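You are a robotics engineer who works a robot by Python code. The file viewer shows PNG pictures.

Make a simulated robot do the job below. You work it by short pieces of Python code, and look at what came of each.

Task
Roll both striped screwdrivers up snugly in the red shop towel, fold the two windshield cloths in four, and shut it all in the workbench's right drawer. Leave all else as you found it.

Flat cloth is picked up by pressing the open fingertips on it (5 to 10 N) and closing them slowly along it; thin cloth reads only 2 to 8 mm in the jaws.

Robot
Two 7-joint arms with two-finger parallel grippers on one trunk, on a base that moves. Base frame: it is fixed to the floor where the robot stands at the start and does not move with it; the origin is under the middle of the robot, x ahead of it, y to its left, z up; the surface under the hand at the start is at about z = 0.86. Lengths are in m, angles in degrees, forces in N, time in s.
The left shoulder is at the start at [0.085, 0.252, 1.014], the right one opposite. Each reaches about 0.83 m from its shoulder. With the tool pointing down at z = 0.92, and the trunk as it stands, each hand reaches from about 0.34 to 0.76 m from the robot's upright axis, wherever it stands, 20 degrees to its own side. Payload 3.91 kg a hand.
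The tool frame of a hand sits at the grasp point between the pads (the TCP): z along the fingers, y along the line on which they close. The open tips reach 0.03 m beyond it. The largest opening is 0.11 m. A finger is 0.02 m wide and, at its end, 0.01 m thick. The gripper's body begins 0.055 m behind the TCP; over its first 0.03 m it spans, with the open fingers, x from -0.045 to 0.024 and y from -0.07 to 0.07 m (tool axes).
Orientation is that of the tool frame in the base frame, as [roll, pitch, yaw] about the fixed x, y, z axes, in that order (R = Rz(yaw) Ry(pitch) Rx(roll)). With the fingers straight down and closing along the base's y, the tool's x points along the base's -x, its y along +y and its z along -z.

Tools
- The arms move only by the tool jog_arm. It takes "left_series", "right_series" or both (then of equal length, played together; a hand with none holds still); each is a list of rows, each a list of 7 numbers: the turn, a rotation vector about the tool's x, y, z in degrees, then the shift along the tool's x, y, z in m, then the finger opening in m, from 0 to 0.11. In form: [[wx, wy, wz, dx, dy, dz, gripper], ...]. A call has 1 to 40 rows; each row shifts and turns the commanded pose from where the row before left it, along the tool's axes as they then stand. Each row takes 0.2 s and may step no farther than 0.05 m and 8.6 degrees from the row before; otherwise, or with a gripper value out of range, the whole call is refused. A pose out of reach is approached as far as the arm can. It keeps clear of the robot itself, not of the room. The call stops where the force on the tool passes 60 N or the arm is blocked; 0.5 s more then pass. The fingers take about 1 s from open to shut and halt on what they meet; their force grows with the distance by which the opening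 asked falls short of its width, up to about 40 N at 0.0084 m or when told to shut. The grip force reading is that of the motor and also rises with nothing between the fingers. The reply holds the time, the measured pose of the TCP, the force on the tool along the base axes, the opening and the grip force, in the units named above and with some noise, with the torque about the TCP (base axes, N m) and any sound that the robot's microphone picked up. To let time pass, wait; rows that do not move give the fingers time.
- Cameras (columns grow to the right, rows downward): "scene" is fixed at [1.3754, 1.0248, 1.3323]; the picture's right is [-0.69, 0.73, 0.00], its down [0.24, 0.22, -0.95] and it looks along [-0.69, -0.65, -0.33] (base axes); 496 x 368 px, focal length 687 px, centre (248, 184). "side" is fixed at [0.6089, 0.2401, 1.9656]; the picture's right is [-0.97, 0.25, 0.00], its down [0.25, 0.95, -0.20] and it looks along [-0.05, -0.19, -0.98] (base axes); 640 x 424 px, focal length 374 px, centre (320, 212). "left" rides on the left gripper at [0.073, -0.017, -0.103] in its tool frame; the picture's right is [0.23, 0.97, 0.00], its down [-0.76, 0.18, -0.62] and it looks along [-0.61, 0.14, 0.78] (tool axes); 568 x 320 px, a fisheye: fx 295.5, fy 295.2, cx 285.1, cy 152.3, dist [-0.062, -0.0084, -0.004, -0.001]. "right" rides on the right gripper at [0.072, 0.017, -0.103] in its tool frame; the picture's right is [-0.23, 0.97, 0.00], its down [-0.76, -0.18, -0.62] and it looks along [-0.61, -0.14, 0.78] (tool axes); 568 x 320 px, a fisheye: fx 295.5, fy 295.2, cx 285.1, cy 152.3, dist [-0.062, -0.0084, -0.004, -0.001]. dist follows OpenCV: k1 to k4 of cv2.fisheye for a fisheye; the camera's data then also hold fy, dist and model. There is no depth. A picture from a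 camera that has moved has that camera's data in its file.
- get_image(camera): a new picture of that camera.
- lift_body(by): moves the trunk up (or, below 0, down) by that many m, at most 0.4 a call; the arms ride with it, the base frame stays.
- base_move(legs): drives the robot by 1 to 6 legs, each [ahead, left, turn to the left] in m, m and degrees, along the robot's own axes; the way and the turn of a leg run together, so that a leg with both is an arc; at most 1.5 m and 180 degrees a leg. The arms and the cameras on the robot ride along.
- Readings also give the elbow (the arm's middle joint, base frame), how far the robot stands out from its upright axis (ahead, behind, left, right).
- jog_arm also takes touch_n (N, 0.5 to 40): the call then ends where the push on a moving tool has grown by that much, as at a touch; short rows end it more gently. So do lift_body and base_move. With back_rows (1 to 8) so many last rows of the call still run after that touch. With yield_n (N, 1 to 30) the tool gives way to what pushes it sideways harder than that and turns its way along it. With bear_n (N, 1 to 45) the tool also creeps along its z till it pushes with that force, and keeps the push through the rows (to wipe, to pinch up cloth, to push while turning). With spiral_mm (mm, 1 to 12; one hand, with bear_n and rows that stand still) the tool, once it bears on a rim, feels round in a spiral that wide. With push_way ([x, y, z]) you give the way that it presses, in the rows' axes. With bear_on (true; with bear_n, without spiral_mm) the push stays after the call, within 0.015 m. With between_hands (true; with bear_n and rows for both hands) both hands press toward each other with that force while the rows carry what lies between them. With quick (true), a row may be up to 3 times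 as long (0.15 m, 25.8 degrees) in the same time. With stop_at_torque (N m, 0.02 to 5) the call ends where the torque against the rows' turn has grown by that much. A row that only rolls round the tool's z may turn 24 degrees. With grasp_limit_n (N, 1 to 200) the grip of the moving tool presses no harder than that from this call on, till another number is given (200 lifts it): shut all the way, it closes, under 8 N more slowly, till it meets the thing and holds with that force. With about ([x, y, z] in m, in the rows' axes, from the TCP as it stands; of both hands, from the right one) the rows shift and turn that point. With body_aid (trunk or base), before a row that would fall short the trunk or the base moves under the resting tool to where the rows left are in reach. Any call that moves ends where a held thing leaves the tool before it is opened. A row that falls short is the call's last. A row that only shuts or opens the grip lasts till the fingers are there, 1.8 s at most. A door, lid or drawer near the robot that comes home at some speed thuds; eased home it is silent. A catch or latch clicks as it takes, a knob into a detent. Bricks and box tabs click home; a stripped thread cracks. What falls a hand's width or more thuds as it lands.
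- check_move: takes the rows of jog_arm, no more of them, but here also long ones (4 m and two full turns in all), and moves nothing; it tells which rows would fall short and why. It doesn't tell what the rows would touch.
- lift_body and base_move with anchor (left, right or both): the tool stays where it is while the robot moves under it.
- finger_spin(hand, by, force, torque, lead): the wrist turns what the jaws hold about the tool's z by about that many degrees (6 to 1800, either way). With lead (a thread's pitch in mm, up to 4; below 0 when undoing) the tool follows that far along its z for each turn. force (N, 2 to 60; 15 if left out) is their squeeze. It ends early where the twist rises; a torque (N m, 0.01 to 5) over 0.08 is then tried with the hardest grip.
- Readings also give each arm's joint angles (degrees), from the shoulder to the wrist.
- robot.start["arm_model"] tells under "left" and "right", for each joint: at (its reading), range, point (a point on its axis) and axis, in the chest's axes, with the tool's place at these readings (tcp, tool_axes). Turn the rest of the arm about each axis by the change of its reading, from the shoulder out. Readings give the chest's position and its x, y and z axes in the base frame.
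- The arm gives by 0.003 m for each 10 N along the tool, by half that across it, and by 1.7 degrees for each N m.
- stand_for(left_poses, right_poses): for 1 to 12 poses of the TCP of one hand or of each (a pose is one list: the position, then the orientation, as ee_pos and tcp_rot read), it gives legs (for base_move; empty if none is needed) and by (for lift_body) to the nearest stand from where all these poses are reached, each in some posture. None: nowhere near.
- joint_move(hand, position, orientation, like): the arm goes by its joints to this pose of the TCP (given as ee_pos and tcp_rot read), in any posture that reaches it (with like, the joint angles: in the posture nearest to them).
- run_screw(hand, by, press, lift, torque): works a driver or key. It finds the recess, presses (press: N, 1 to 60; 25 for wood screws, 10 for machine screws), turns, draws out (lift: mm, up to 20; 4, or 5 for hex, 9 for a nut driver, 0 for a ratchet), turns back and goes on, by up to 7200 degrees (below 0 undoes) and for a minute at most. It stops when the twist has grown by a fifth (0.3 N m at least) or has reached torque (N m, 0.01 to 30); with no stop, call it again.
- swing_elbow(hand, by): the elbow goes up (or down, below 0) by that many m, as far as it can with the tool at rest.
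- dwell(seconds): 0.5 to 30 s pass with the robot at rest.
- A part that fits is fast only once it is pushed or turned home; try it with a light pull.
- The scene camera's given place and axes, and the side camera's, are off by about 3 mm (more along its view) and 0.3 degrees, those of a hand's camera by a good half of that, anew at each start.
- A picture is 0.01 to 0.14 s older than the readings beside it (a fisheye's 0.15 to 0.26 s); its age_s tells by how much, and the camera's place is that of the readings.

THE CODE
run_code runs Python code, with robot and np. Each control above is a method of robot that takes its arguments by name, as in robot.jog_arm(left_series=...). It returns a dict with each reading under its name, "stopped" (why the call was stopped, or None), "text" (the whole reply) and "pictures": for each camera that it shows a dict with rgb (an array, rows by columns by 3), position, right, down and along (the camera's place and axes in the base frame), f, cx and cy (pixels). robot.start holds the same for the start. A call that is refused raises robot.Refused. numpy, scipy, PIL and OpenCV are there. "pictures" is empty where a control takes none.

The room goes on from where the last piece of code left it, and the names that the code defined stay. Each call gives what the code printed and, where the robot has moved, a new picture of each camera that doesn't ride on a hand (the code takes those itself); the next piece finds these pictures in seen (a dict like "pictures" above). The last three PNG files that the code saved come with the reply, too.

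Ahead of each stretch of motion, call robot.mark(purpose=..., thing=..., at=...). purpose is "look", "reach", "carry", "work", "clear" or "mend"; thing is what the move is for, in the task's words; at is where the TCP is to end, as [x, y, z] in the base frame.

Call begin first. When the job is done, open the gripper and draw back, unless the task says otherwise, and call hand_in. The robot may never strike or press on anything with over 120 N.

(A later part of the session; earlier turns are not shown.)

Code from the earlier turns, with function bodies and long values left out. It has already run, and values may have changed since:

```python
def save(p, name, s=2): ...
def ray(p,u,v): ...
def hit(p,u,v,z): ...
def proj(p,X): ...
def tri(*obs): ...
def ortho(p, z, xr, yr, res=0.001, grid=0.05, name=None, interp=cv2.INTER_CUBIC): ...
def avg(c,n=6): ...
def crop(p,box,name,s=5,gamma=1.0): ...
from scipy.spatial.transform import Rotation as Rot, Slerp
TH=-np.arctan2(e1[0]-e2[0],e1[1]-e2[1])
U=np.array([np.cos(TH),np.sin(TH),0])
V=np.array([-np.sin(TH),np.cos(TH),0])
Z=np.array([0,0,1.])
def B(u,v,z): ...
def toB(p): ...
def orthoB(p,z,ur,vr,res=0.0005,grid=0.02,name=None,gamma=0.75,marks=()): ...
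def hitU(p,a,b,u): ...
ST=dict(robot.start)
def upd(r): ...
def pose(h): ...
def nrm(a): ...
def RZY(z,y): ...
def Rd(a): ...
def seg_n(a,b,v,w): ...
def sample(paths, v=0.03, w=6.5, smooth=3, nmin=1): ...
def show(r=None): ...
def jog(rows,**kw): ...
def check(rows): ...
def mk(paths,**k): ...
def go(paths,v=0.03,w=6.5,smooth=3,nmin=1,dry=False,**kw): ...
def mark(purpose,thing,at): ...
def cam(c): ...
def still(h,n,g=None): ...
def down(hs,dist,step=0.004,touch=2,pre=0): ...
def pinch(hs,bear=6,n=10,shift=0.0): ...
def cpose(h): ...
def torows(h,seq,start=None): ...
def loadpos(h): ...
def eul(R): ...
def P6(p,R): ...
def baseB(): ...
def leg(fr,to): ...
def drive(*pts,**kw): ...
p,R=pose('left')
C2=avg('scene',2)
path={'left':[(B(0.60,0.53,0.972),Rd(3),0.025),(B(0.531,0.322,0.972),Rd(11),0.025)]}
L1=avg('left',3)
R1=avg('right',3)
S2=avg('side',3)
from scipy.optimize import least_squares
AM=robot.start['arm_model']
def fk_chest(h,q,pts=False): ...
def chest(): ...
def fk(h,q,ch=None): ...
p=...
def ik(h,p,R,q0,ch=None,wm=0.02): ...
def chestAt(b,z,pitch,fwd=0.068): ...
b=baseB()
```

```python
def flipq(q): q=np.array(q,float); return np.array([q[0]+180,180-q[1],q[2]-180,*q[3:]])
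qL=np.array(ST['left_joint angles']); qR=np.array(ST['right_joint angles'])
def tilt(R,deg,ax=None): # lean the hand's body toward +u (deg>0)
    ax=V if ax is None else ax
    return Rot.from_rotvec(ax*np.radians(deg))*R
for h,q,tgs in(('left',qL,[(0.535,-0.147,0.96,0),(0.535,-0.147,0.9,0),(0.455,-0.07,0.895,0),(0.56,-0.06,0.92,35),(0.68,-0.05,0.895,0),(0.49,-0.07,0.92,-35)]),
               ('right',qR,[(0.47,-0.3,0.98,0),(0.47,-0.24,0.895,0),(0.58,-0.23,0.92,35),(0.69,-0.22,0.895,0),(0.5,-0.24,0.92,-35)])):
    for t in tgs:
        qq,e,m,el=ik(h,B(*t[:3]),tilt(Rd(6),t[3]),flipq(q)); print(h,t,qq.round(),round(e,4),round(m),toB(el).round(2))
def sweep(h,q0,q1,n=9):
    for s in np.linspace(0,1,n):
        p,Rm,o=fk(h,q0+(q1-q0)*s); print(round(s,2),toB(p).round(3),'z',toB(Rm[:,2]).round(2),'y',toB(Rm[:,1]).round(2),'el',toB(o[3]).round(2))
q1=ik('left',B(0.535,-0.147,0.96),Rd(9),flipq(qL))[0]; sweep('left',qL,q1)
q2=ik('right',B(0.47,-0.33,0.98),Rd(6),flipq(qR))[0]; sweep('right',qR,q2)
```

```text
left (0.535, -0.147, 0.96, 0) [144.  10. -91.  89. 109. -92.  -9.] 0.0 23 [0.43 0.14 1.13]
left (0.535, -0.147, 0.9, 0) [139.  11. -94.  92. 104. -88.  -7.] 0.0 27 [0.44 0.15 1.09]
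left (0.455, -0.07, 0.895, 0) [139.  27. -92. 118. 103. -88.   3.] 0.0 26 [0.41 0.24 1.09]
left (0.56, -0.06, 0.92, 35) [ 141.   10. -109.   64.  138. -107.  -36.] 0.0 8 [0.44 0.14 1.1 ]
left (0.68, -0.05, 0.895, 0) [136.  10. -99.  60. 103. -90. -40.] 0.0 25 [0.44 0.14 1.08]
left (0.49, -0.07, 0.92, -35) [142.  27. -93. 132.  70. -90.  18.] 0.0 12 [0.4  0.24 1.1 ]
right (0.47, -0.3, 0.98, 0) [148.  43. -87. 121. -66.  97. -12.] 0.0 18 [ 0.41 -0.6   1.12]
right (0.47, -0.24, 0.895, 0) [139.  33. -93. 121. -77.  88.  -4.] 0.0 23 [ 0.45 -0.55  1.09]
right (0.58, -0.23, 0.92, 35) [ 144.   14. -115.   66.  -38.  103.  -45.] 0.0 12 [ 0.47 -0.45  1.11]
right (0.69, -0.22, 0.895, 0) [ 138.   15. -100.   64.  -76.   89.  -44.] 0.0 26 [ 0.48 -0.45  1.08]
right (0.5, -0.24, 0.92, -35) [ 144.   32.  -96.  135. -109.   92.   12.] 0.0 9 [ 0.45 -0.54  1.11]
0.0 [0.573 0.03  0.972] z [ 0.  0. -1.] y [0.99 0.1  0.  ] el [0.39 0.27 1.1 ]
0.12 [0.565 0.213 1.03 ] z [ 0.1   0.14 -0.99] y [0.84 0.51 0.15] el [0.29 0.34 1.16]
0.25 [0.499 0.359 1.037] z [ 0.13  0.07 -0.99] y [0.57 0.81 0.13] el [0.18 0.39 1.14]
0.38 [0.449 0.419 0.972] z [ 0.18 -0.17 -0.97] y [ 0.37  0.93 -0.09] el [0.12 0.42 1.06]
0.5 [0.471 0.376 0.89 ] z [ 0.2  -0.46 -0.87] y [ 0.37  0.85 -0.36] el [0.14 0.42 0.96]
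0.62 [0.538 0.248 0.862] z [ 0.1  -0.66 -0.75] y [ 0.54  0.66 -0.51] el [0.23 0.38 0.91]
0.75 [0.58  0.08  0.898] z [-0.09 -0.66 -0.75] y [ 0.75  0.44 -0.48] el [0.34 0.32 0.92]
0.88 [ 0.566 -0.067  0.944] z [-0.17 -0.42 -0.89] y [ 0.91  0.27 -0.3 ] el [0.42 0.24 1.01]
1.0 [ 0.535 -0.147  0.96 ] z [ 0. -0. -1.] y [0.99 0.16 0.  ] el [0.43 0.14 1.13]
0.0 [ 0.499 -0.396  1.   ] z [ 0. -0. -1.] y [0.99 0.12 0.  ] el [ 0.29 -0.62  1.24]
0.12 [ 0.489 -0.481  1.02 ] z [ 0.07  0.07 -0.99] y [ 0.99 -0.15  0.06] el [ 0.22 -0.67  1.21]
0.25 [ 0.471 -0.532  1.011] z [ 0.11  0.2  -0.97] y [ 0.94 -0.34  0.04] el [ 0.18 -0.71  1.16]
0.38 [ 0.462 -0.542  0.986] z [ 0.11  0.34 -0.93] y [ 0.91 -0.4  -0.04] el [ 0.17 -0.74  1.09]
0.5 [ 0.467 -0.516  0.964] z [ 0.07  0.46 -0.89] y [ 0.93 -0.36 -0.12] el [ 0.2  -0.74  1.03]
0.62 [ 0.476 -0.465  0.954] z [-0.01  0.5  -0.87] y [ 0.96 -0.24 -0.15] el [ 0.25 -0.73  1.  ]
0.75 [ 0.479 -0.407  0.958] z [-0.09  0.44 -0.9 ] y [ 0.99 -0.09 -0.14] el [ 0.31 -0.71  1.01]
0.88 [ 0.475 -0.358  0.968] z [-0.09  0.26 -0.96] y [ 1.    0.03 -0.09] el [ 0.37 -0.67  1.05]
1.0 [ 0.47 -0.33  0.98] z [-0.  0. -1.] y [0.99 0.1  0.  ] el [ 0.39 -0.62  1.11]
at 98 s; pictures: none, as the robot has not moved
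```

```python
def pathinfo(h,q0,q1,n=15):
    ps=[];zs=[];els=[]
    for s in np.linspace(0,1,n):
        p,Rm,o=fk(h,q0+(q1-q0)*s); ps.append(p); zs.append(Rm[2,2]); els.append(o[3])
    ps=np.array(ps); a,b_=ps[0],ps[-1]; d=b_-a; t=np.clip((ps-a)@d/max(d@d,1e-9),0,1)
    dev=np.linalg.norm(ps-(a+t[:,None]*d),axis=1).max()
    return dev, min(a[2],b_[2])-ps[:,2].min(), np.linalg.norm(np.diff(ps,axis=0),axis=1).sum(), np.degrees(np.arccos(-max(zs))), ps[:,2].min(), np.array(els)[:,2].min()
res=[]
p0=pose('left')[0]; pf=B(0.535,-0.147,0.95)
As=[];Bs=[]
for u in(0.44,0.5,0.56):
    for v in(0.1,0.18,0.26):
        q,e,m,el=ik('left',B(u,v,1.05),Rd(25),qL)
        if e<0.002: As.append(((u,v),q))
    for v in(-0.1,0.0,0.1,0.18):
        q,e,m,el=ik('left',B(u,v,1.05),Rd(20),flipq(qL))
        if e<0.002: Bs.append(((u,v),q))
for a,qa in As:
    for b_,qb in Bs:
        dev,sink,Ln,tl,zm,ez=pathinfo('left',qa,qb)
        tot=np.linalg.norm(B(*a,1.05)-p0)+Ln+np.linalg.norm(B(*b_,1.05)-pf)
        res.append((tot,a,b_,dev,sink,tl,zm,ez,qa.round(),qb.round()))
for r_ in sorted(res,key=lambda x:x[0]):
    if r_[3]<0.19 and r_[4]<0.06: print([np.round(x,3) for x in r_])
```

```text
[np.float64(0.834), array([0.44, 0.18]), array([0.44, 0.  ]), np.float64(0.105), np.float64(0.05), np.float64(35.689), np.float64(1.0), np.float64(0.988), array([ 16., 126.,  43., 113., 128., -93., -26.]), array([ 153.,   37.,  -82.,  113.,  122., -103.,    7.])]
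[np.float64(0.843), array([0.44, 0.18]), array([0.44, 0.1 ]), np.float64(0.118), np.float64(0.049), np.float64(28.028), np.float64(1.001), np.float64(1.01), array([ 16., 126.,  43., 113., 128., -93., -26.]), array([ 155.,   52.,  -85.,  115.,  120., -108.,   -6.])]
[np.float64(0.844), array([0.44, 0.1 ]), array([0.44, 0.  ]), np.float64(0.168), np.float64(0.039), np.float64(36.059), np.float64(1.011), np.float64(0.984), array([  1., 130.,  64., 115., 128., -93., -11.]), array([ 153.,   37.,  -82.,  113.,  122., -103.,    7.])]
[np.float64(0.856), array([0.44, 0.1 ]), array([0.44, 0.1 ]), np.float64(0.181), np.float64(0.04), np.float64(27.843), np.float64(1.01), np.float64(1.009), array([  1., 130.,  64., 115., 128., -93., -11.]), array([ 155.,   52.,  -85.,  115.,  120., -108.,   -6.])]
[np.float64(0.884), array([0.44, 0.1 ]), array([0.5, 0. ]), np.float64(0.186), np.float64(0.054), np.float64(38.369), np.float64(0.996), np.float64(0.977), array([  1., 130.,  64., 115., 128., -93., -11.]), array([ 154.,   33.,  -87.,  101.,  118., -103.,   -2.])]
[np.float64(0.886), array([0.44, 0.18]), array([0.44, 0.18]), np.float64(0.137), np.float64(0.049), np.float64(22.506), np.float64(1.001), np.float64(1.023), array([ 16., 126.,  43., 113., 128., -93., -26.]), array([ 157.,   63.,  -87.,  113.,  117., -112.,  -18.])]
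[np.float64(0.889), array([0.44, 0.18]), array([ 0.44, -0.1 ]), np.float64(0.103), np.float64(0.054), np.float64(43.597), np.float64(0.996), np.float64(0.961), array([ 16., 126.,  43., 113., 128., -93., -26.]), array([ 152.,   20.,  -80.,  105.,  120., -100.,   16.])]
[np.float64(0.903), array([0.44, 0.1 ]), array([ 0.44, -0.1 ]), np.float64(0.168), np.float64(0.041), np.float64(44.768), np.float64(1.009), np.float64(0.955), array([  1., 130.,  64., 115., 128., -93., -11.]), array([ 152.,   20.,  -80.,  105.,  120., -100.,   16.])]
[np.float64(0.907), array([0.44, 0.1 ]), array([0.44, 0.18]), np.float64(0.13), np.float64(0.04), np.float64(22.023), np.float64(1.01), np.float64(1.023), array([  1., 130.,  64., 115., 128., -93., -11.]), array([ 157.,   63.,  -87.,  113.,  117., -112.,  -18.])]
[np.float64(0.914), array([0.5 , 0.18]), array([0.44, 0.  ]), np.float64(0.16), np.float64(0.059), np.float64(36.32), np.float64(0.991), np.float64(0.983), array([  2., 130.,  53., 101., 124., -94., -29.]), array([ 153.,   37.,  -82.,  113.,  122., -103.,    7.])]
[np.float64(0.916), array([0.5 , 0.18]), array([0.44, 0.1 ]), np.float64(0.174), np.float64(0.054), np.float64(28.456), np.float64(0.996), np.float64(1.007), array([  2., 130.,  53., 101., 124., -94., -29.]), array([ 155.,   52.,  -85.,  115.,  120., -108.,   -6.])]
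[np.float64(0.927), array([0.44, 0.1 ]), array([ 0.5, -0.1]), np.float64(0.188), np.float64(0.057), np.float64(46.614), np.float64(0.993), np.float64(0.95), array([  1., 130.,  64., 115., 128., -93., -11.]), array([ 153.,   18.,  -86.,   93.,  118., -100.,    5.])]
[np.float64(0.956), array([0.5 , 0.18]), array([0.44, 0.18]), np.float64(0.168), np.float64(0.053), np.float64(22.754), np.float64(0.997), np.float64(1.021), array([  2., 130.,  53., 101., 124., -94., -29.]), array([ 157.,   63.,  -87.,  113.,  117., -112.,  -18.])]
[np.float64(0.961), array([0.44, 0.1 ]), array([0.5 , 0.18]), np.float64(0.17), np.float64(0.055), np.float64(26.114), np.float64(0.995), np.float64(1.013), array([  1., 130.,  64., 115., 128., -93., -11.]), array([ 157.,   56.,  -93.,  101.,  113., -110.,  -25.])]
[np.float64(0.969), array([0.5, 0.1]), array([0.44, 0.18]), np.float64(0.162), np.float64(0.044), np.float64(21.552), np.float64(1.006), np.float64(1.022), array([ -9., 135.,  68., 103., 124., -95., -15.]), array([ 157.,   63.,  -87.,  113.,  117., -112.,  -18.])]
at 98 s; pictures: none, as the robot has not moved
```

```python
def safe(paths,**k):
    kk={a:k[a] for a in('v','w','smooth','nmin') if a in k}
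    rows=mk(paths,**kk); t=check(rows)
    if 'every row is in reach' not in t: print('NOT RUN:',t); return None
    return go(paths,**k)
mark('carry','both striped screwdrivers',B(0.535,-0.147,0.90))
r=safe({'left':[(B(0.44,0.18,1.05),Rd(25),0.025)],'right':[(B(0.45,-0.46,1.07),Rd(-5),0.045)]})
if r is not None:
    qL=np.array(ST['left_joint angles'])
    qb=ik('left',B(0.44,0.03,1.05),Rd(20),flipq(qL))[0]; print(qL,qb.round(),pathinfo('left',qL,qb))
```

```text
left B [0.4395 0.1807 1.0492] z [-0.  0. -1.] y [ 0.91  0.42 -0.  ] F [ 0.4 -0.  -1.3] op 0.0455 gf 22.7 q [-8.6, 117.8, 74.9, 113.1, 120.2, -106.0, -17.1]
right B [ 0.4505 -0.46    1.0704] z [-0.  0. -1.] y [ 1.   -0.09 -0.  ] F [-0.5  0.2  0.2] op 0.0452 gf 0.1 q [27.6, 126.6, 35.3, 116.6, -46.4, 93.2, -38.7]
t 101.5 base B [ 0.0536 -0.1694] head 4.2 chest [ 0.1187 -0.1626  1.0268] stopped None
[  -8.6  117.8   74.9  113.1  120.2 -106.   -17.1] [ 154.   42.  -83.  114.  122. -104.    4.] (np.float64(0.11843850304055753), np.float64(0.05299625721416379), np.float64(0.4164792057097108), np.float64(31.893657198595573), np.float64(0.9961844431586022), np.float64(0.973756034694605))
at 102 s; pictures: scene, side
```

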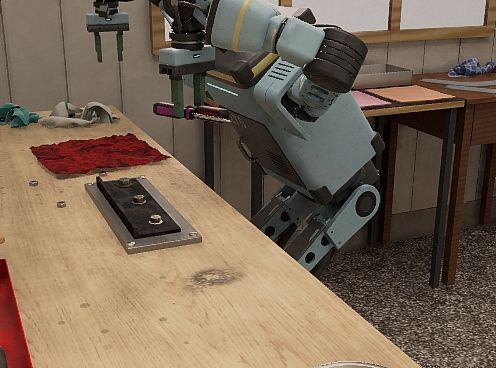

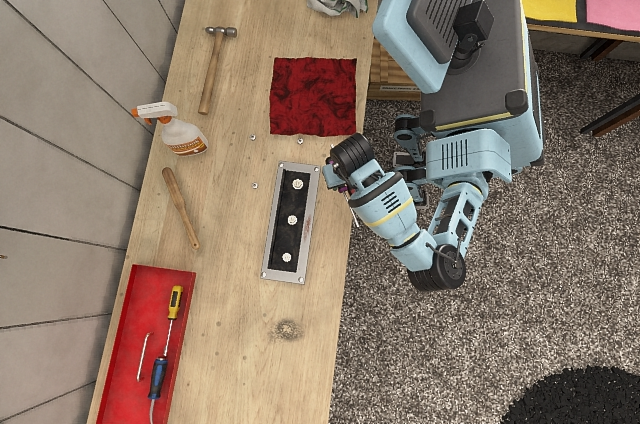

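```python
def jmove(h,p,R,like):
    r=upd(robot.joint_move(hand=h,position=[float(x) for x in p],orientation=eul(R),like=[float(x) for x in like])); show(r); return r
pb=B(0.44,0.03,1.03); qb=ik('left',pb,Rd(20),flipq(qL))[0]; print(qb.round(),np.round(pathinfo('left',qL,qb),3))
try:
    r=jmove('left',pb,Rd(20),qb)
except robot.Refused as e: print('refused',e)
L1=avg('left',3); save(L1,'a.png',2)
```

```text
[ 152.   42.  -83.  117.  120. -102.    5.] [ 0.118  0.043  0.411 30.889  0.987  0.973]
left B [0.4399 0.0301 1.0296] z [-0. -0. -1.] y [ 0.94  0.34 -0.  ] F [ 0.1  0.1 -1.4] op 0.0455 gf 22.2 q [152.8, 42.7, -84.4, 116.8, 120.0, -101.7, 4.3]
right B [ 0.4504 -0.4599  1.0697] z [-0. -0. -1.] y [ 1.   -0.09 -0.  ] F [-0.2 -0.1  0.3] op 0.0452 gf 0.1 q [27.5, 126.5, 35.4, 116.8, -46.5, 93.1, -38.6]
t 110.8 base B [ 0.0536 -0.1694] head 4.2 chest [ 0.1186 -0.1627  1.0273] stopped None
at 113 s; pictures: scene, side, a.png
```

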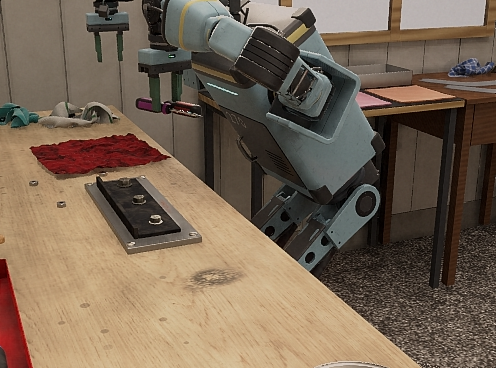

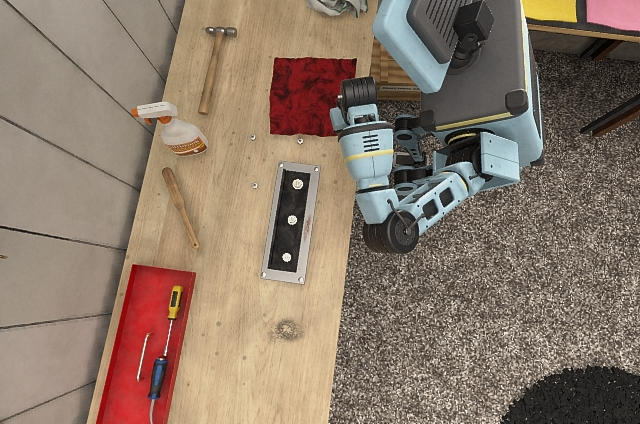

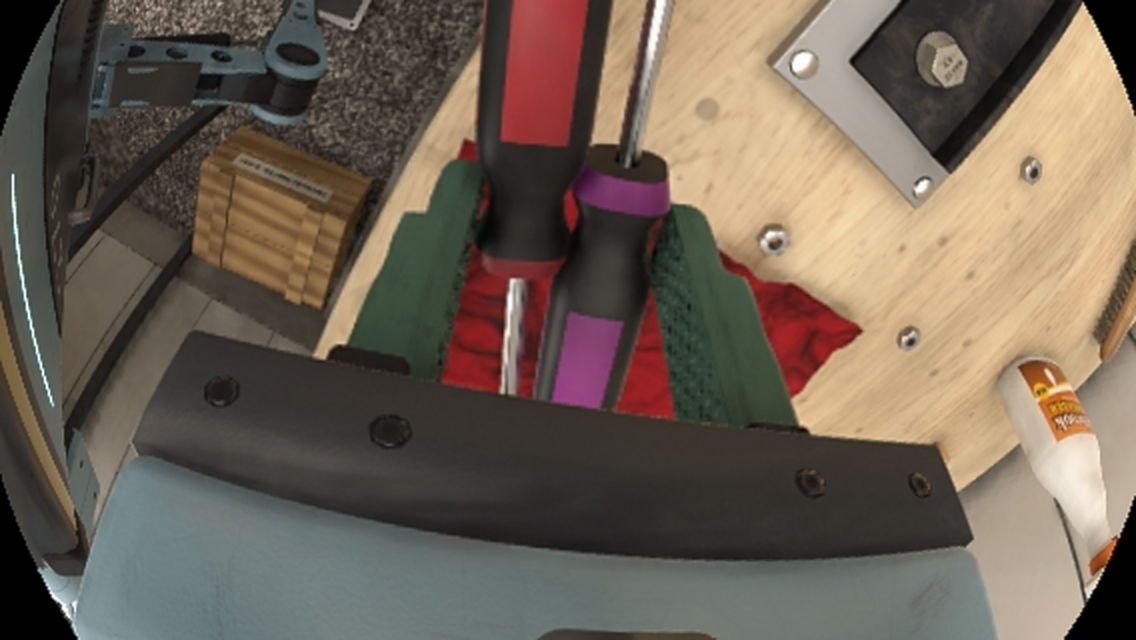

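```python
print('nut by left cam',toB(hit(L1,386.5,120,0.868)),'corner FL',toB(hit(L1,431,164.5,0.867)))
print('nut by side',toB(hit(S2,300.3,141.3,0.868)))
# pair's yaw in the grip: shank of the purple and of the red one, at 0.022 below the TCP
zz=pose('left')[0][2]-0.0225
a1=toB(hit(L1,331,0,zz));a2=toB(hit(L1,314.5,81,zz));b1=toB(hit(L1,259,141,zz));b2=toB(hit(L1,255.5,196,zz))
print(a1,a2,b1,b2,np.degrees(np.arctan2(-(a1-a2)[0],(a1-a2)[1])),np.degrees(np.arctan2(-(b1-b2)[0],(b1-b2)[1])))
r=safe({'left':[(B(0.52,-0.125,0.96),Rd(11),0.025),(B(0.533,-0.147,0.925),Rd(10),0.025)]})
L1=avg('left',3); save(L1,'a.png',2)
C2=avg('scene',3); crop(C2,(0,100,190,190),'b.png',8,0.7)
S2=avg('side',3); orthoB(S2,0.866,(0.38,0.78),(-0.34,0.10),0.0004,0.02,'c.png');
```

```text
nut by left cam [0.583  0.0151 0.868 ] corner FL [0.6881 0.0034 0.867 ]
nut by side [0.5925 0.018  0.868 ]
[0.4245 0.0878 1.0071] [0.4416 0.0514 1.0071] [0.4377 0.0067 1.0071] [ 0.4573 -0.0319  1.0071] 25.15568464259239 26.945457573565353
left B [ 0.5336 -0.1468  0.9243] z [-0.  0. -1.] y [ 0.98  0.18 -0.  ] F [ 0.4 -0.1 -1.2] op 0.0455 gf 22.6 q [140.8, 10.6, -92.8, 91.4, 106.0, -89.9, -3.6]
right B [ 0.4503 -0.46    1.0697] z [-0. -0. -1.] y [ 1.   -0.09 -0.  ] F [-0.2  0.1  0.1] op 0.0452 gf 0.1 q [27.4, 126.5, 35.3, 116.9, -46.6, 93.0, -38.6]
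t 118.3 base B [ 0.0536 -0.1694] head 4.2 chest [ 0.1184 -0.1628  1.0282] stopped None
at 126 s; pictures: scene, side, a.png, b.png, c.png
```

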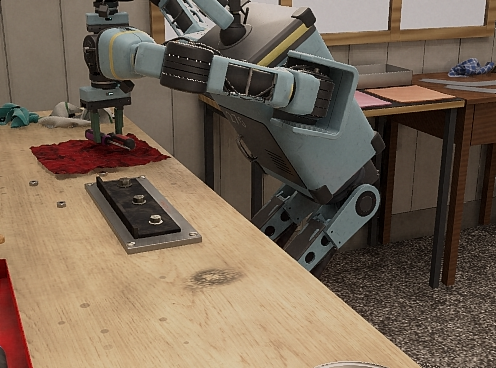

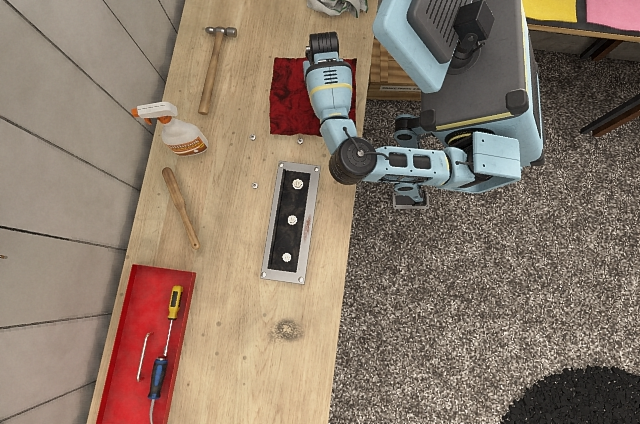

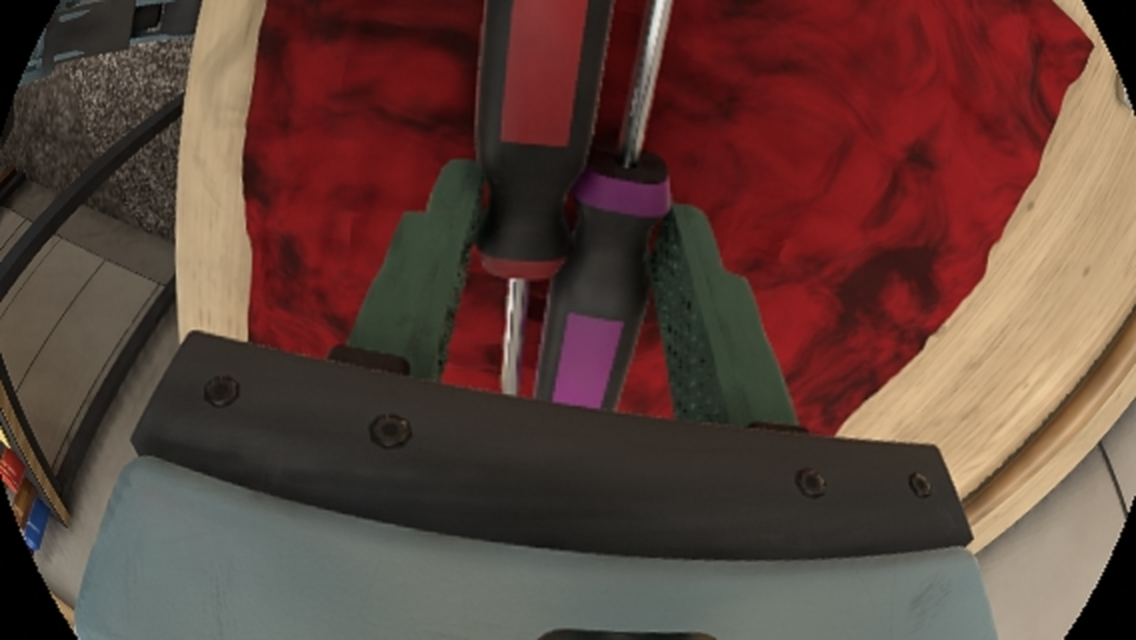

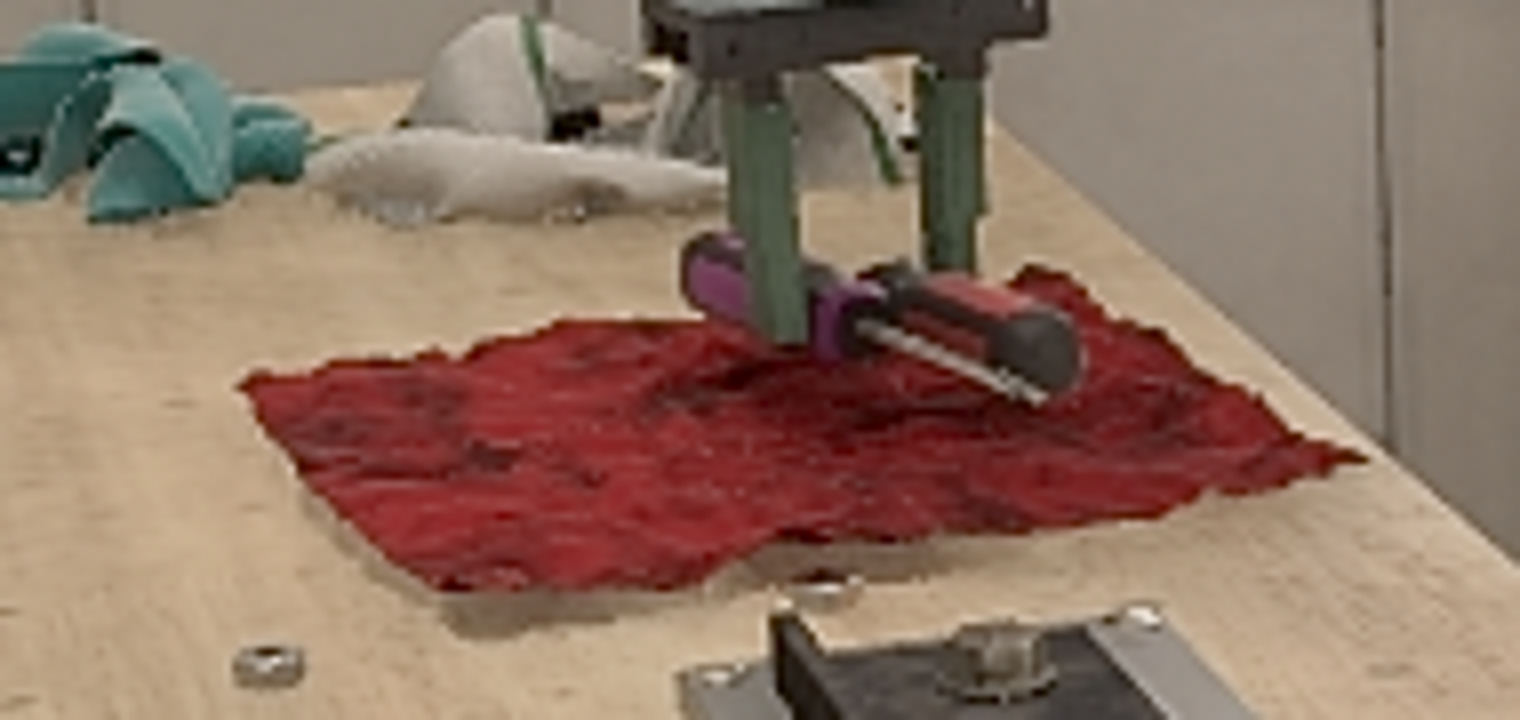

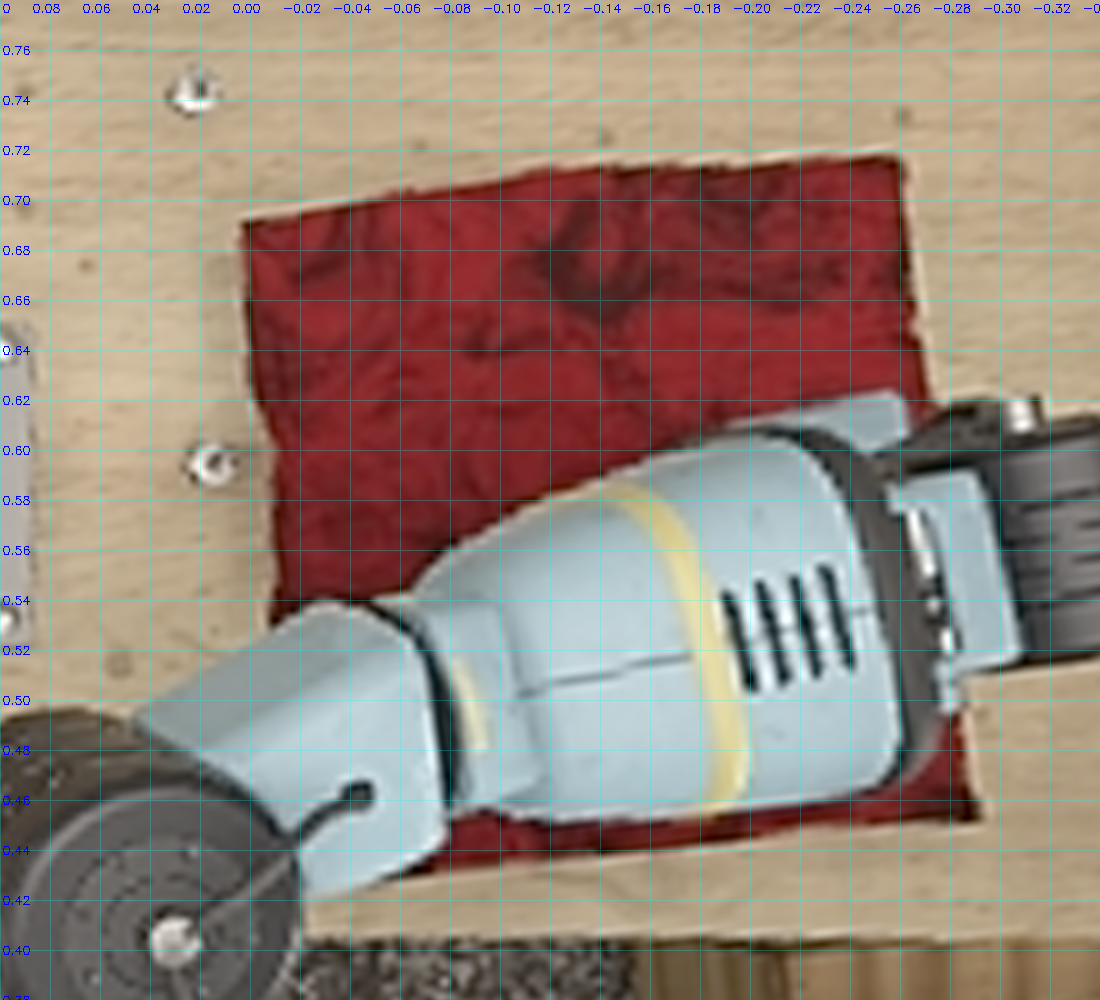

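```python
for uv in[(133,2),(122,90),(124,165),(546,22),(495,130),(419,216)]: print(uv,toB(hit(L1,*uv,0.866)))
zz=pose('left')[0][2]-0.0225
a1=toB(hit(L1,330,0,zz));a2=toB(hit(L1,315,83,zz));b1=toB(hit(L1,259,141,zz));b2=toB(hit(L1,255.5,196,zz))
print(a1,a2,b1,b2,np.degrees(np.arctan2(-(a1-a2)[0],(a1-a2)[1])),np.degrees(np.arctan2(-(b1-b2)[0],(b1-b2)[1])))
orthoB(L1,zz,(0.46,0.62),(-0.26,-0.06),0.0002,0.02,'a.png');
```

```text
(133, 2) [ 0.4251 -0.1283  0.866 ]
(122, 90) [ 0.4293 -0.1921  0.866 ]
(124, 165) [ 0.436  -0.2639  0.866 ]
(546, 22) [0.694  0.0103 0.866 ]
(495, 130) [ 0.7052 -0.1056  0.866 ]
(419, 216) [ 0.704  -0.2178  0.866 ]
[ 0.5278 -0.0878  0.9018] [ 0.5395 -0.1273  0.9018] [ 0.5273 -0.1698  0.9018] [ 0.54   -0.2111  0.9018] 16.485072080330546 17.119658726418052
at 126 s; pictures: a.png
```

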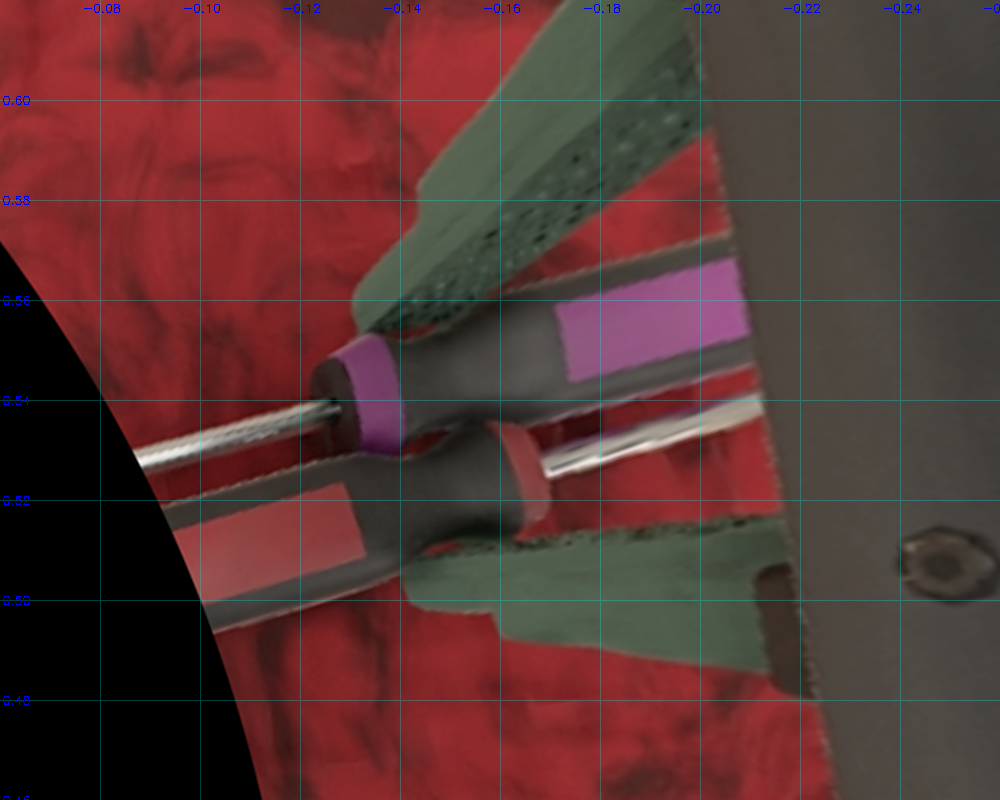

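```python
mark('carry','both striped screwdrivers',B(0.527,-0.150,0.90))
r=safe({'left':[(B(0.527,-0.150,0.910),Rd(-0.8),0.025)]},v=0.01,w=4)
r=down(['left'],0.016,0.002,2.0)
L1=avg('left',2); save(L1,'a.png',2)
C2=avg('scene',2); crop(C2,(0,100,190,190),'b.png',8,0.7)
```

```text
left B [ 0.5265 -0.1499  0.91  ] z [ 0.01  0.   -1.  ] y [ 1.   -0.02  0.01] F [ 0.4 -0.1 -1.3] op 0.0455 gf 22.5 q [138.9, 10.7, -92.4, 93.8, 103.5, -89.3, -12.4]
right B [ 0.4504 -0.46    1.0697] z [-0.  0. -1.] y [ 1.   -0.09 -0.  ] F [-0.3  0.2  0. ] op 0.0452 gf 0.0 q [27.4, 126.5, 35.3, 116.9, -46.5, 93.0, -38.6]
t 128.6 base B [ 0.0536 -0.1694] head 4.2 chest [ 0.1184 -0.1627  1.0281] stopped None
left B [ 0.5271 -0.1498  0.8992] z [ 0.01  0.   -1.  ] y [ 1.   -0.02  0.01] F [0.3 0.  1. ] op 0.0455 gf 21.6 q [137.8, 10.7, -92.9, 94.2, 102.4, -88.6, -12.1]
right B [ 0.4503 -0.4599  1.0697] z [-0.  0. -1.] y [ 1.   -0.09 -0.  ] F [-0.2  0.2  0. ] op 0.0452 gf 0.0 q [27.4, 126.5, 35.3, 116.9, -46.5, 93.0, -38.6]
t 131.2 base B [ 0.0536 -0.1694] head 4.2 chest [ 0.1183 -0.1627  1.0282] stopped stopped in row 8 (left hand): the force on the tool changed by as much as was asked; the commanded pose now lies on the row's line, as far along as the tool got
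at 135 s; pictures: scene, side, a.png, b.png
```

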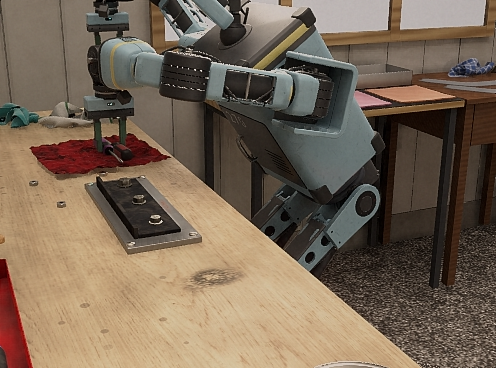

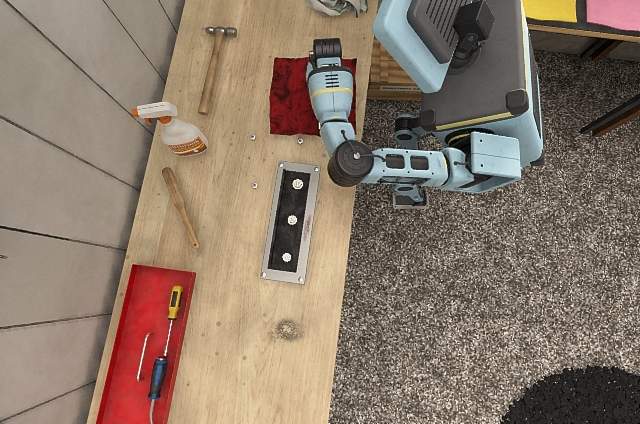

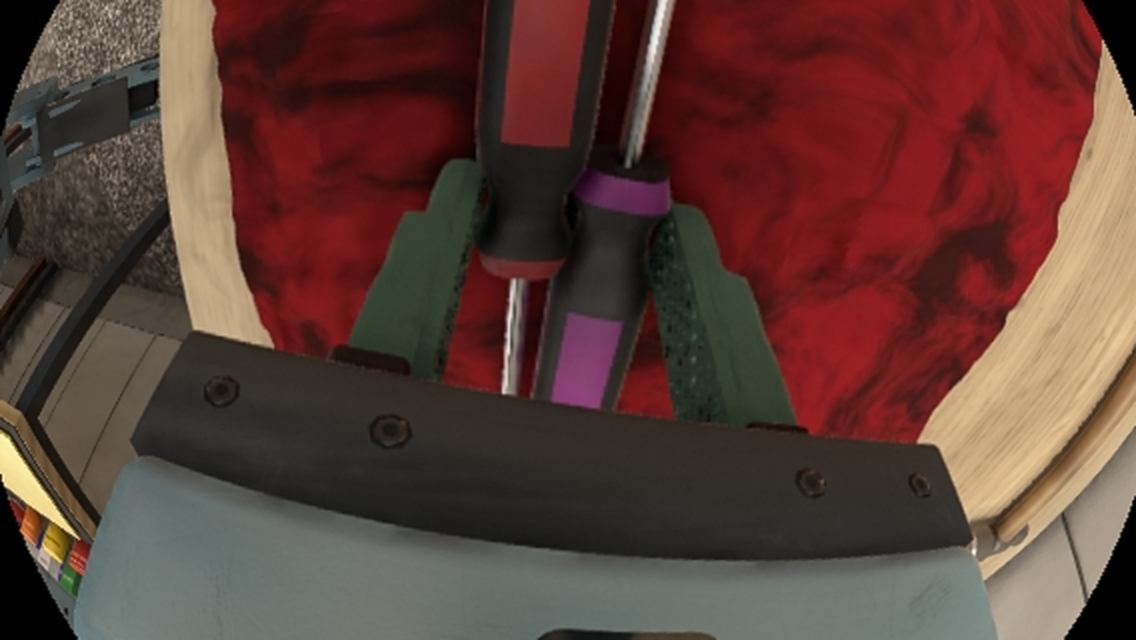

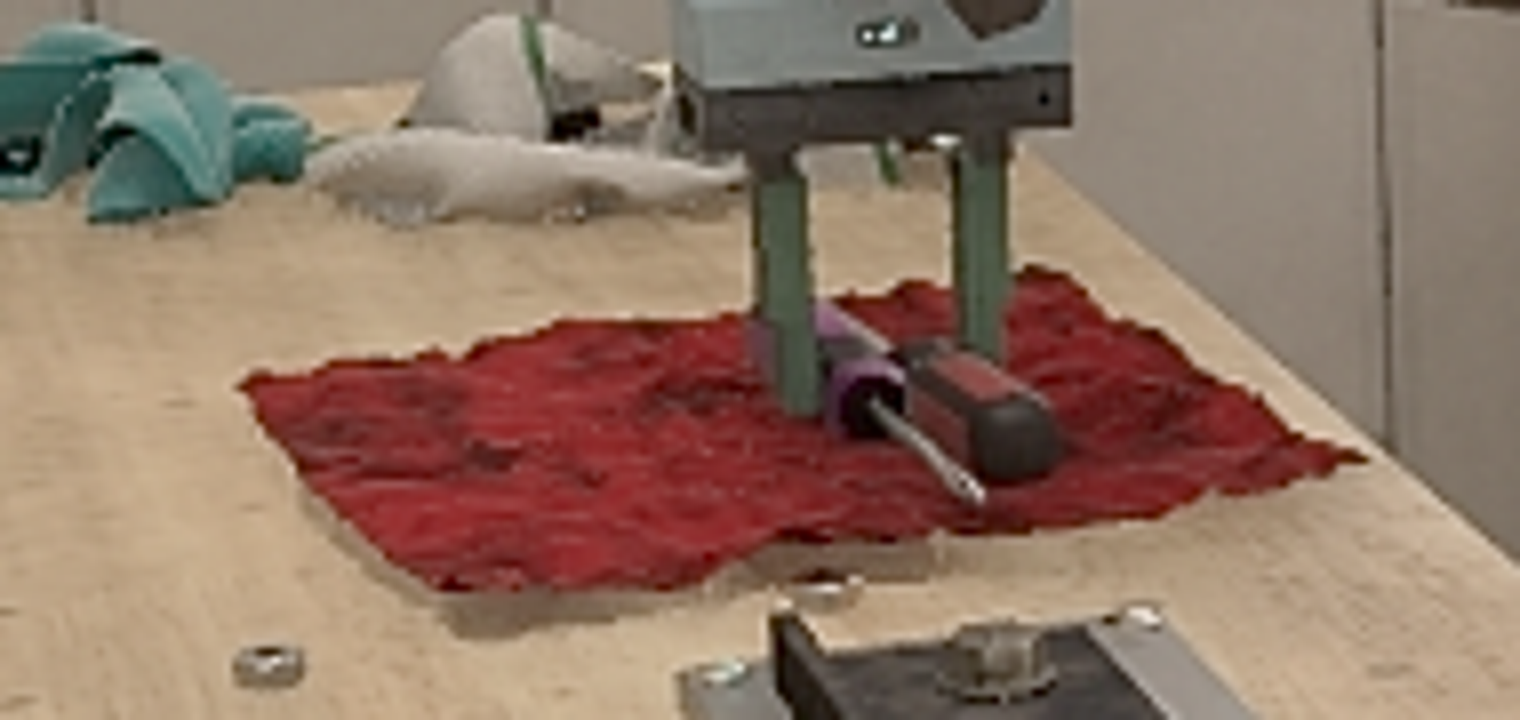

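```python
aT=6.0; Ut=np.cos(np.radians(aT))*U+np.sin(np.radians(aT))*V; Vt=np.cross(Z,Ut)
mark('clear','both striped screwdrivers',B(0.527,-0.15,0.945))
r=jog({'left':[[0,0,0,0,0,0,0.062]]},grasp_limit_n=200)
p,R=pose('left')
nearL=B(0.431,-0.162,0); nearR=B(0.437,-0.157,0)
pL=nearL+0.085*Vt+0.033*Ut; pR=nearR-0.085*Vt+0.033*Ut
mark('reach','red shop towel (near edge)',pL+0.895*Z)
r=safe({'left':[(p+0.04*Z,R,0.062),(pL+0.945*Z,Rd(aT),0.04)]},v=[0.015,0.025])
qR=np.array(ST['right_joint angles'])
pb=B(0.46,-0.33,1.04); qb=ik('right',pb,Rd(6),flipq(qR))[0]; print(qb.round(),np.round(pathinfo('right',qR,qb),3))
S2=avg('side',3); orthoB(S2,0.87,(0.38,0.78),(-0.34,0.10),0.0004,0.02,'c.png');
L1=avg('left',3); save(L1,'a.png',2)
```

```text
left B [ 0.4545 -0.0737  0.9453] z [ 0. -0. -1.] y [1.  0.1 0. ] F [0.3 0.  0.4] op 0.0413 gf 0.0 q [143.2, 26.1, -88.3, 115.4, 109.0, -91.5, 1.3]
right B [ 0.4501 -0.4598  1.0698] z [-0.  0. -1.] y [ 1.   -0.09 -0.  ] F [-0.3  0.1  0.1] op 0.0452 gf 0.1 q [27.3, 126.4, 35.3, 116.9, -46.6, 92.9, -38.6]
t 138.7 base B [ 0.0536 -0.1694] head 4.2 chest [ 0.1182 -0.1626  1.0285] stopped None
[154.  46. -83. 118. -59. 104. -15.] [ 0.09   0.032  0.334 30.868  1.008  1.009]
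at 139 s; pictures: scene, side, c.png, a.png
```

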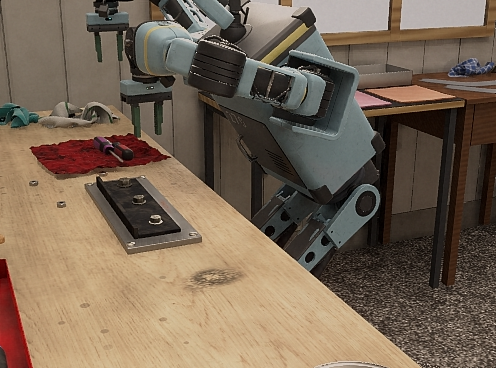

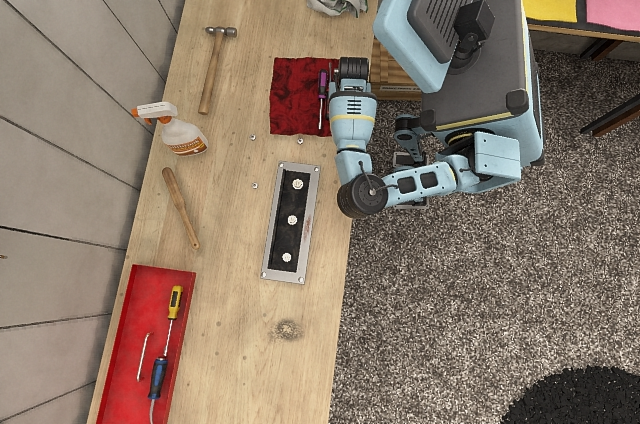

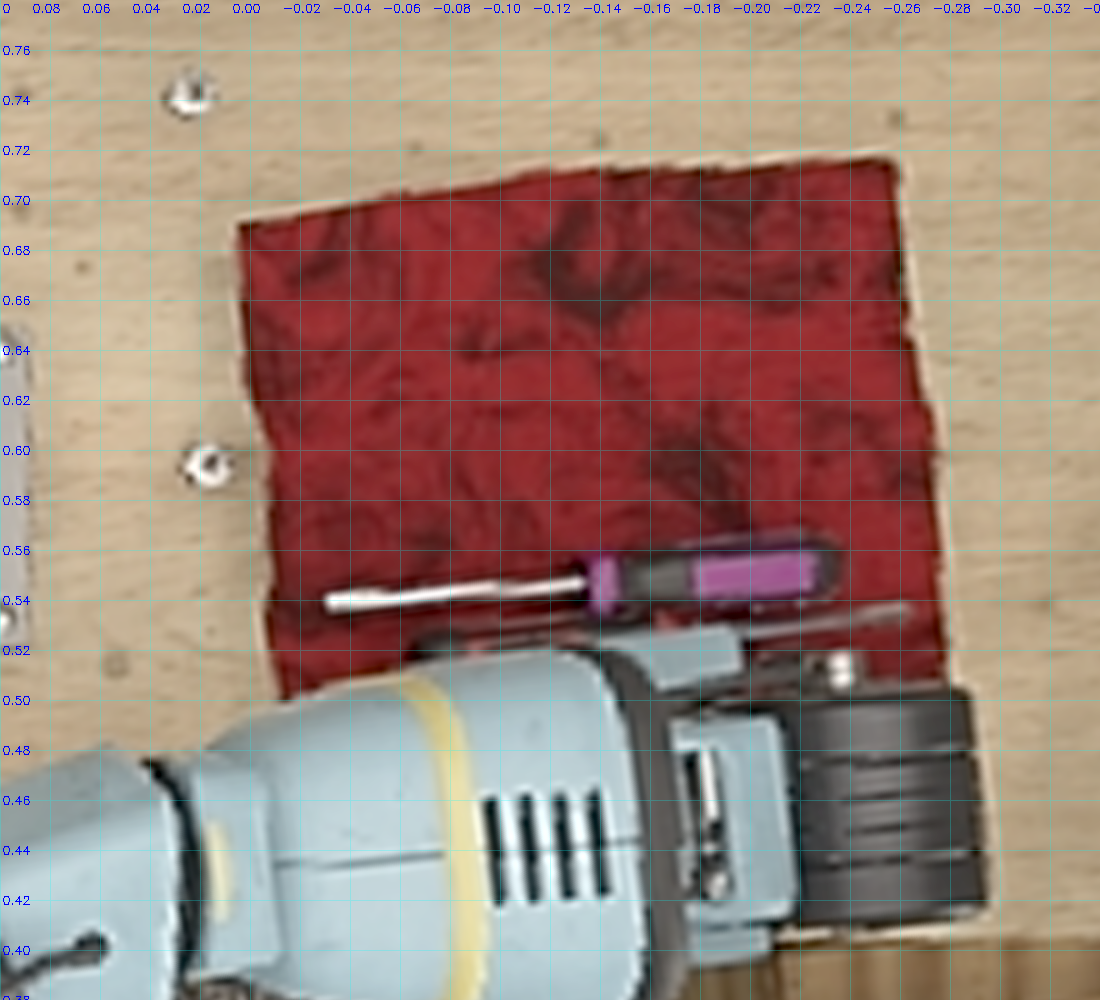

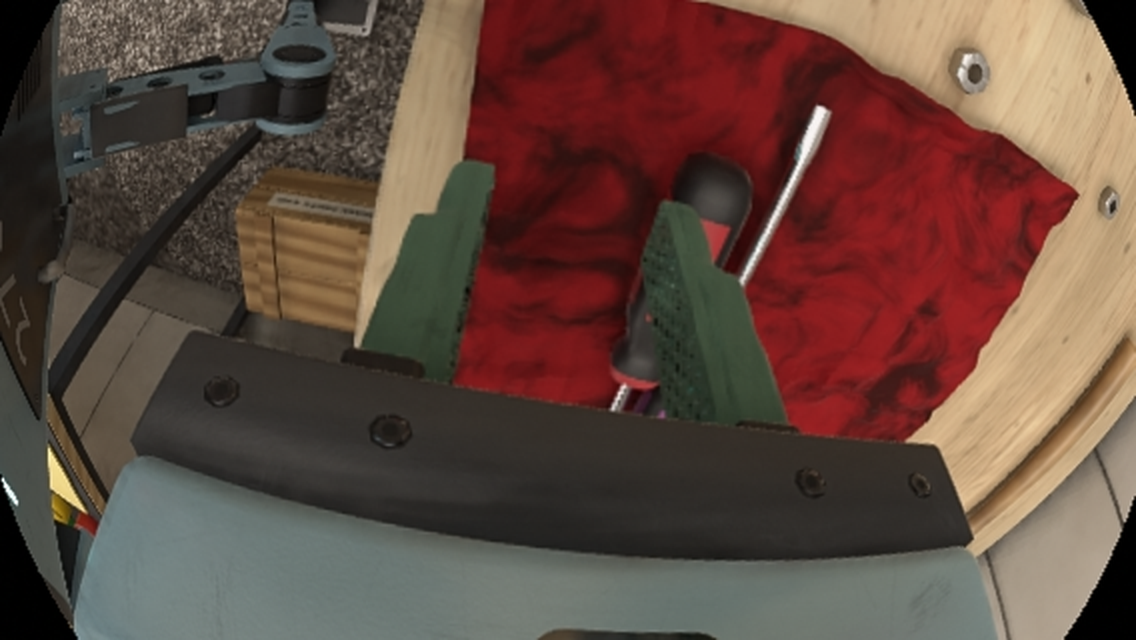

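```python
mark('reach','red shop towel (near edge)',pR+0.895*Z)
r=jmove('right',pb,Rd(6),qb)
r=safe({'right':[(pR+0.945*Z,Rd(aT),0.04)]})
R1=avg('right',3); L1=avg('left',3)
orthoB(L1,0.867,(0.38,0.62),(-0.32,0.02),0.0003,0.02,'a.png',marks=[toB(pL)]);
orthoB(R1,0.867,(0.38,0.62),(-0.36,-0.02),0.0003,0.02,'b.png',marks=[toB(pR)]);
```

```text
left B [ 0.4545 -0.0739  0.9455] z [ 0. -0. -1.] y [1.  0.1 0. ] F [ 0.2 -0.   0.5] op 0.0413 gf 0.1 q [143.2, 26.0, -88.3, 115.3, 109.1, -91.6, 1.3]
right B [ 0.4596 -0.3301  1.04  ] z [-0.  0. -1.] y [ 0.99  0.1  -0.  ] F [0.1 0.  0. ] op 0.0452 gf 0.1 q [150.6, 46.2, -79.8, 117.9, -59.6, 105.7, -14.0]
t 143.9 base B [ 0.0536 -0.1694] head 4.2 chest [ 0.1181 -0.1628  1.0284] stopped None
left B [ 0.4545 -0.0738  0.9453] z [ 0. -0. -1.] y [1.  0.1 0. ] F [ 0.2 -0.   0.5] op 0.0413 gf 0.1 q [143.2, 26.0, -88.3, 115.3, 109.1, -91.6, 1.3]
right B [ 0.479  -0.2378  0.9449] z [-0. -0. -1.] y [ 0.99  0.1  -0.  ] F [-0.1  0.1  0.2] op 0.0393 gf 0.0 q [141.4, 32.0, -87.1, 116.4, -72.0, 94.3, -6.2]
t 145.7 base B [ 0.0536 -0.1694] head 4.2 chest [ 0.1183 -0.1627  1.0285] stopped None
at 146 s; pictures: scene, side, a.png, b.png
```

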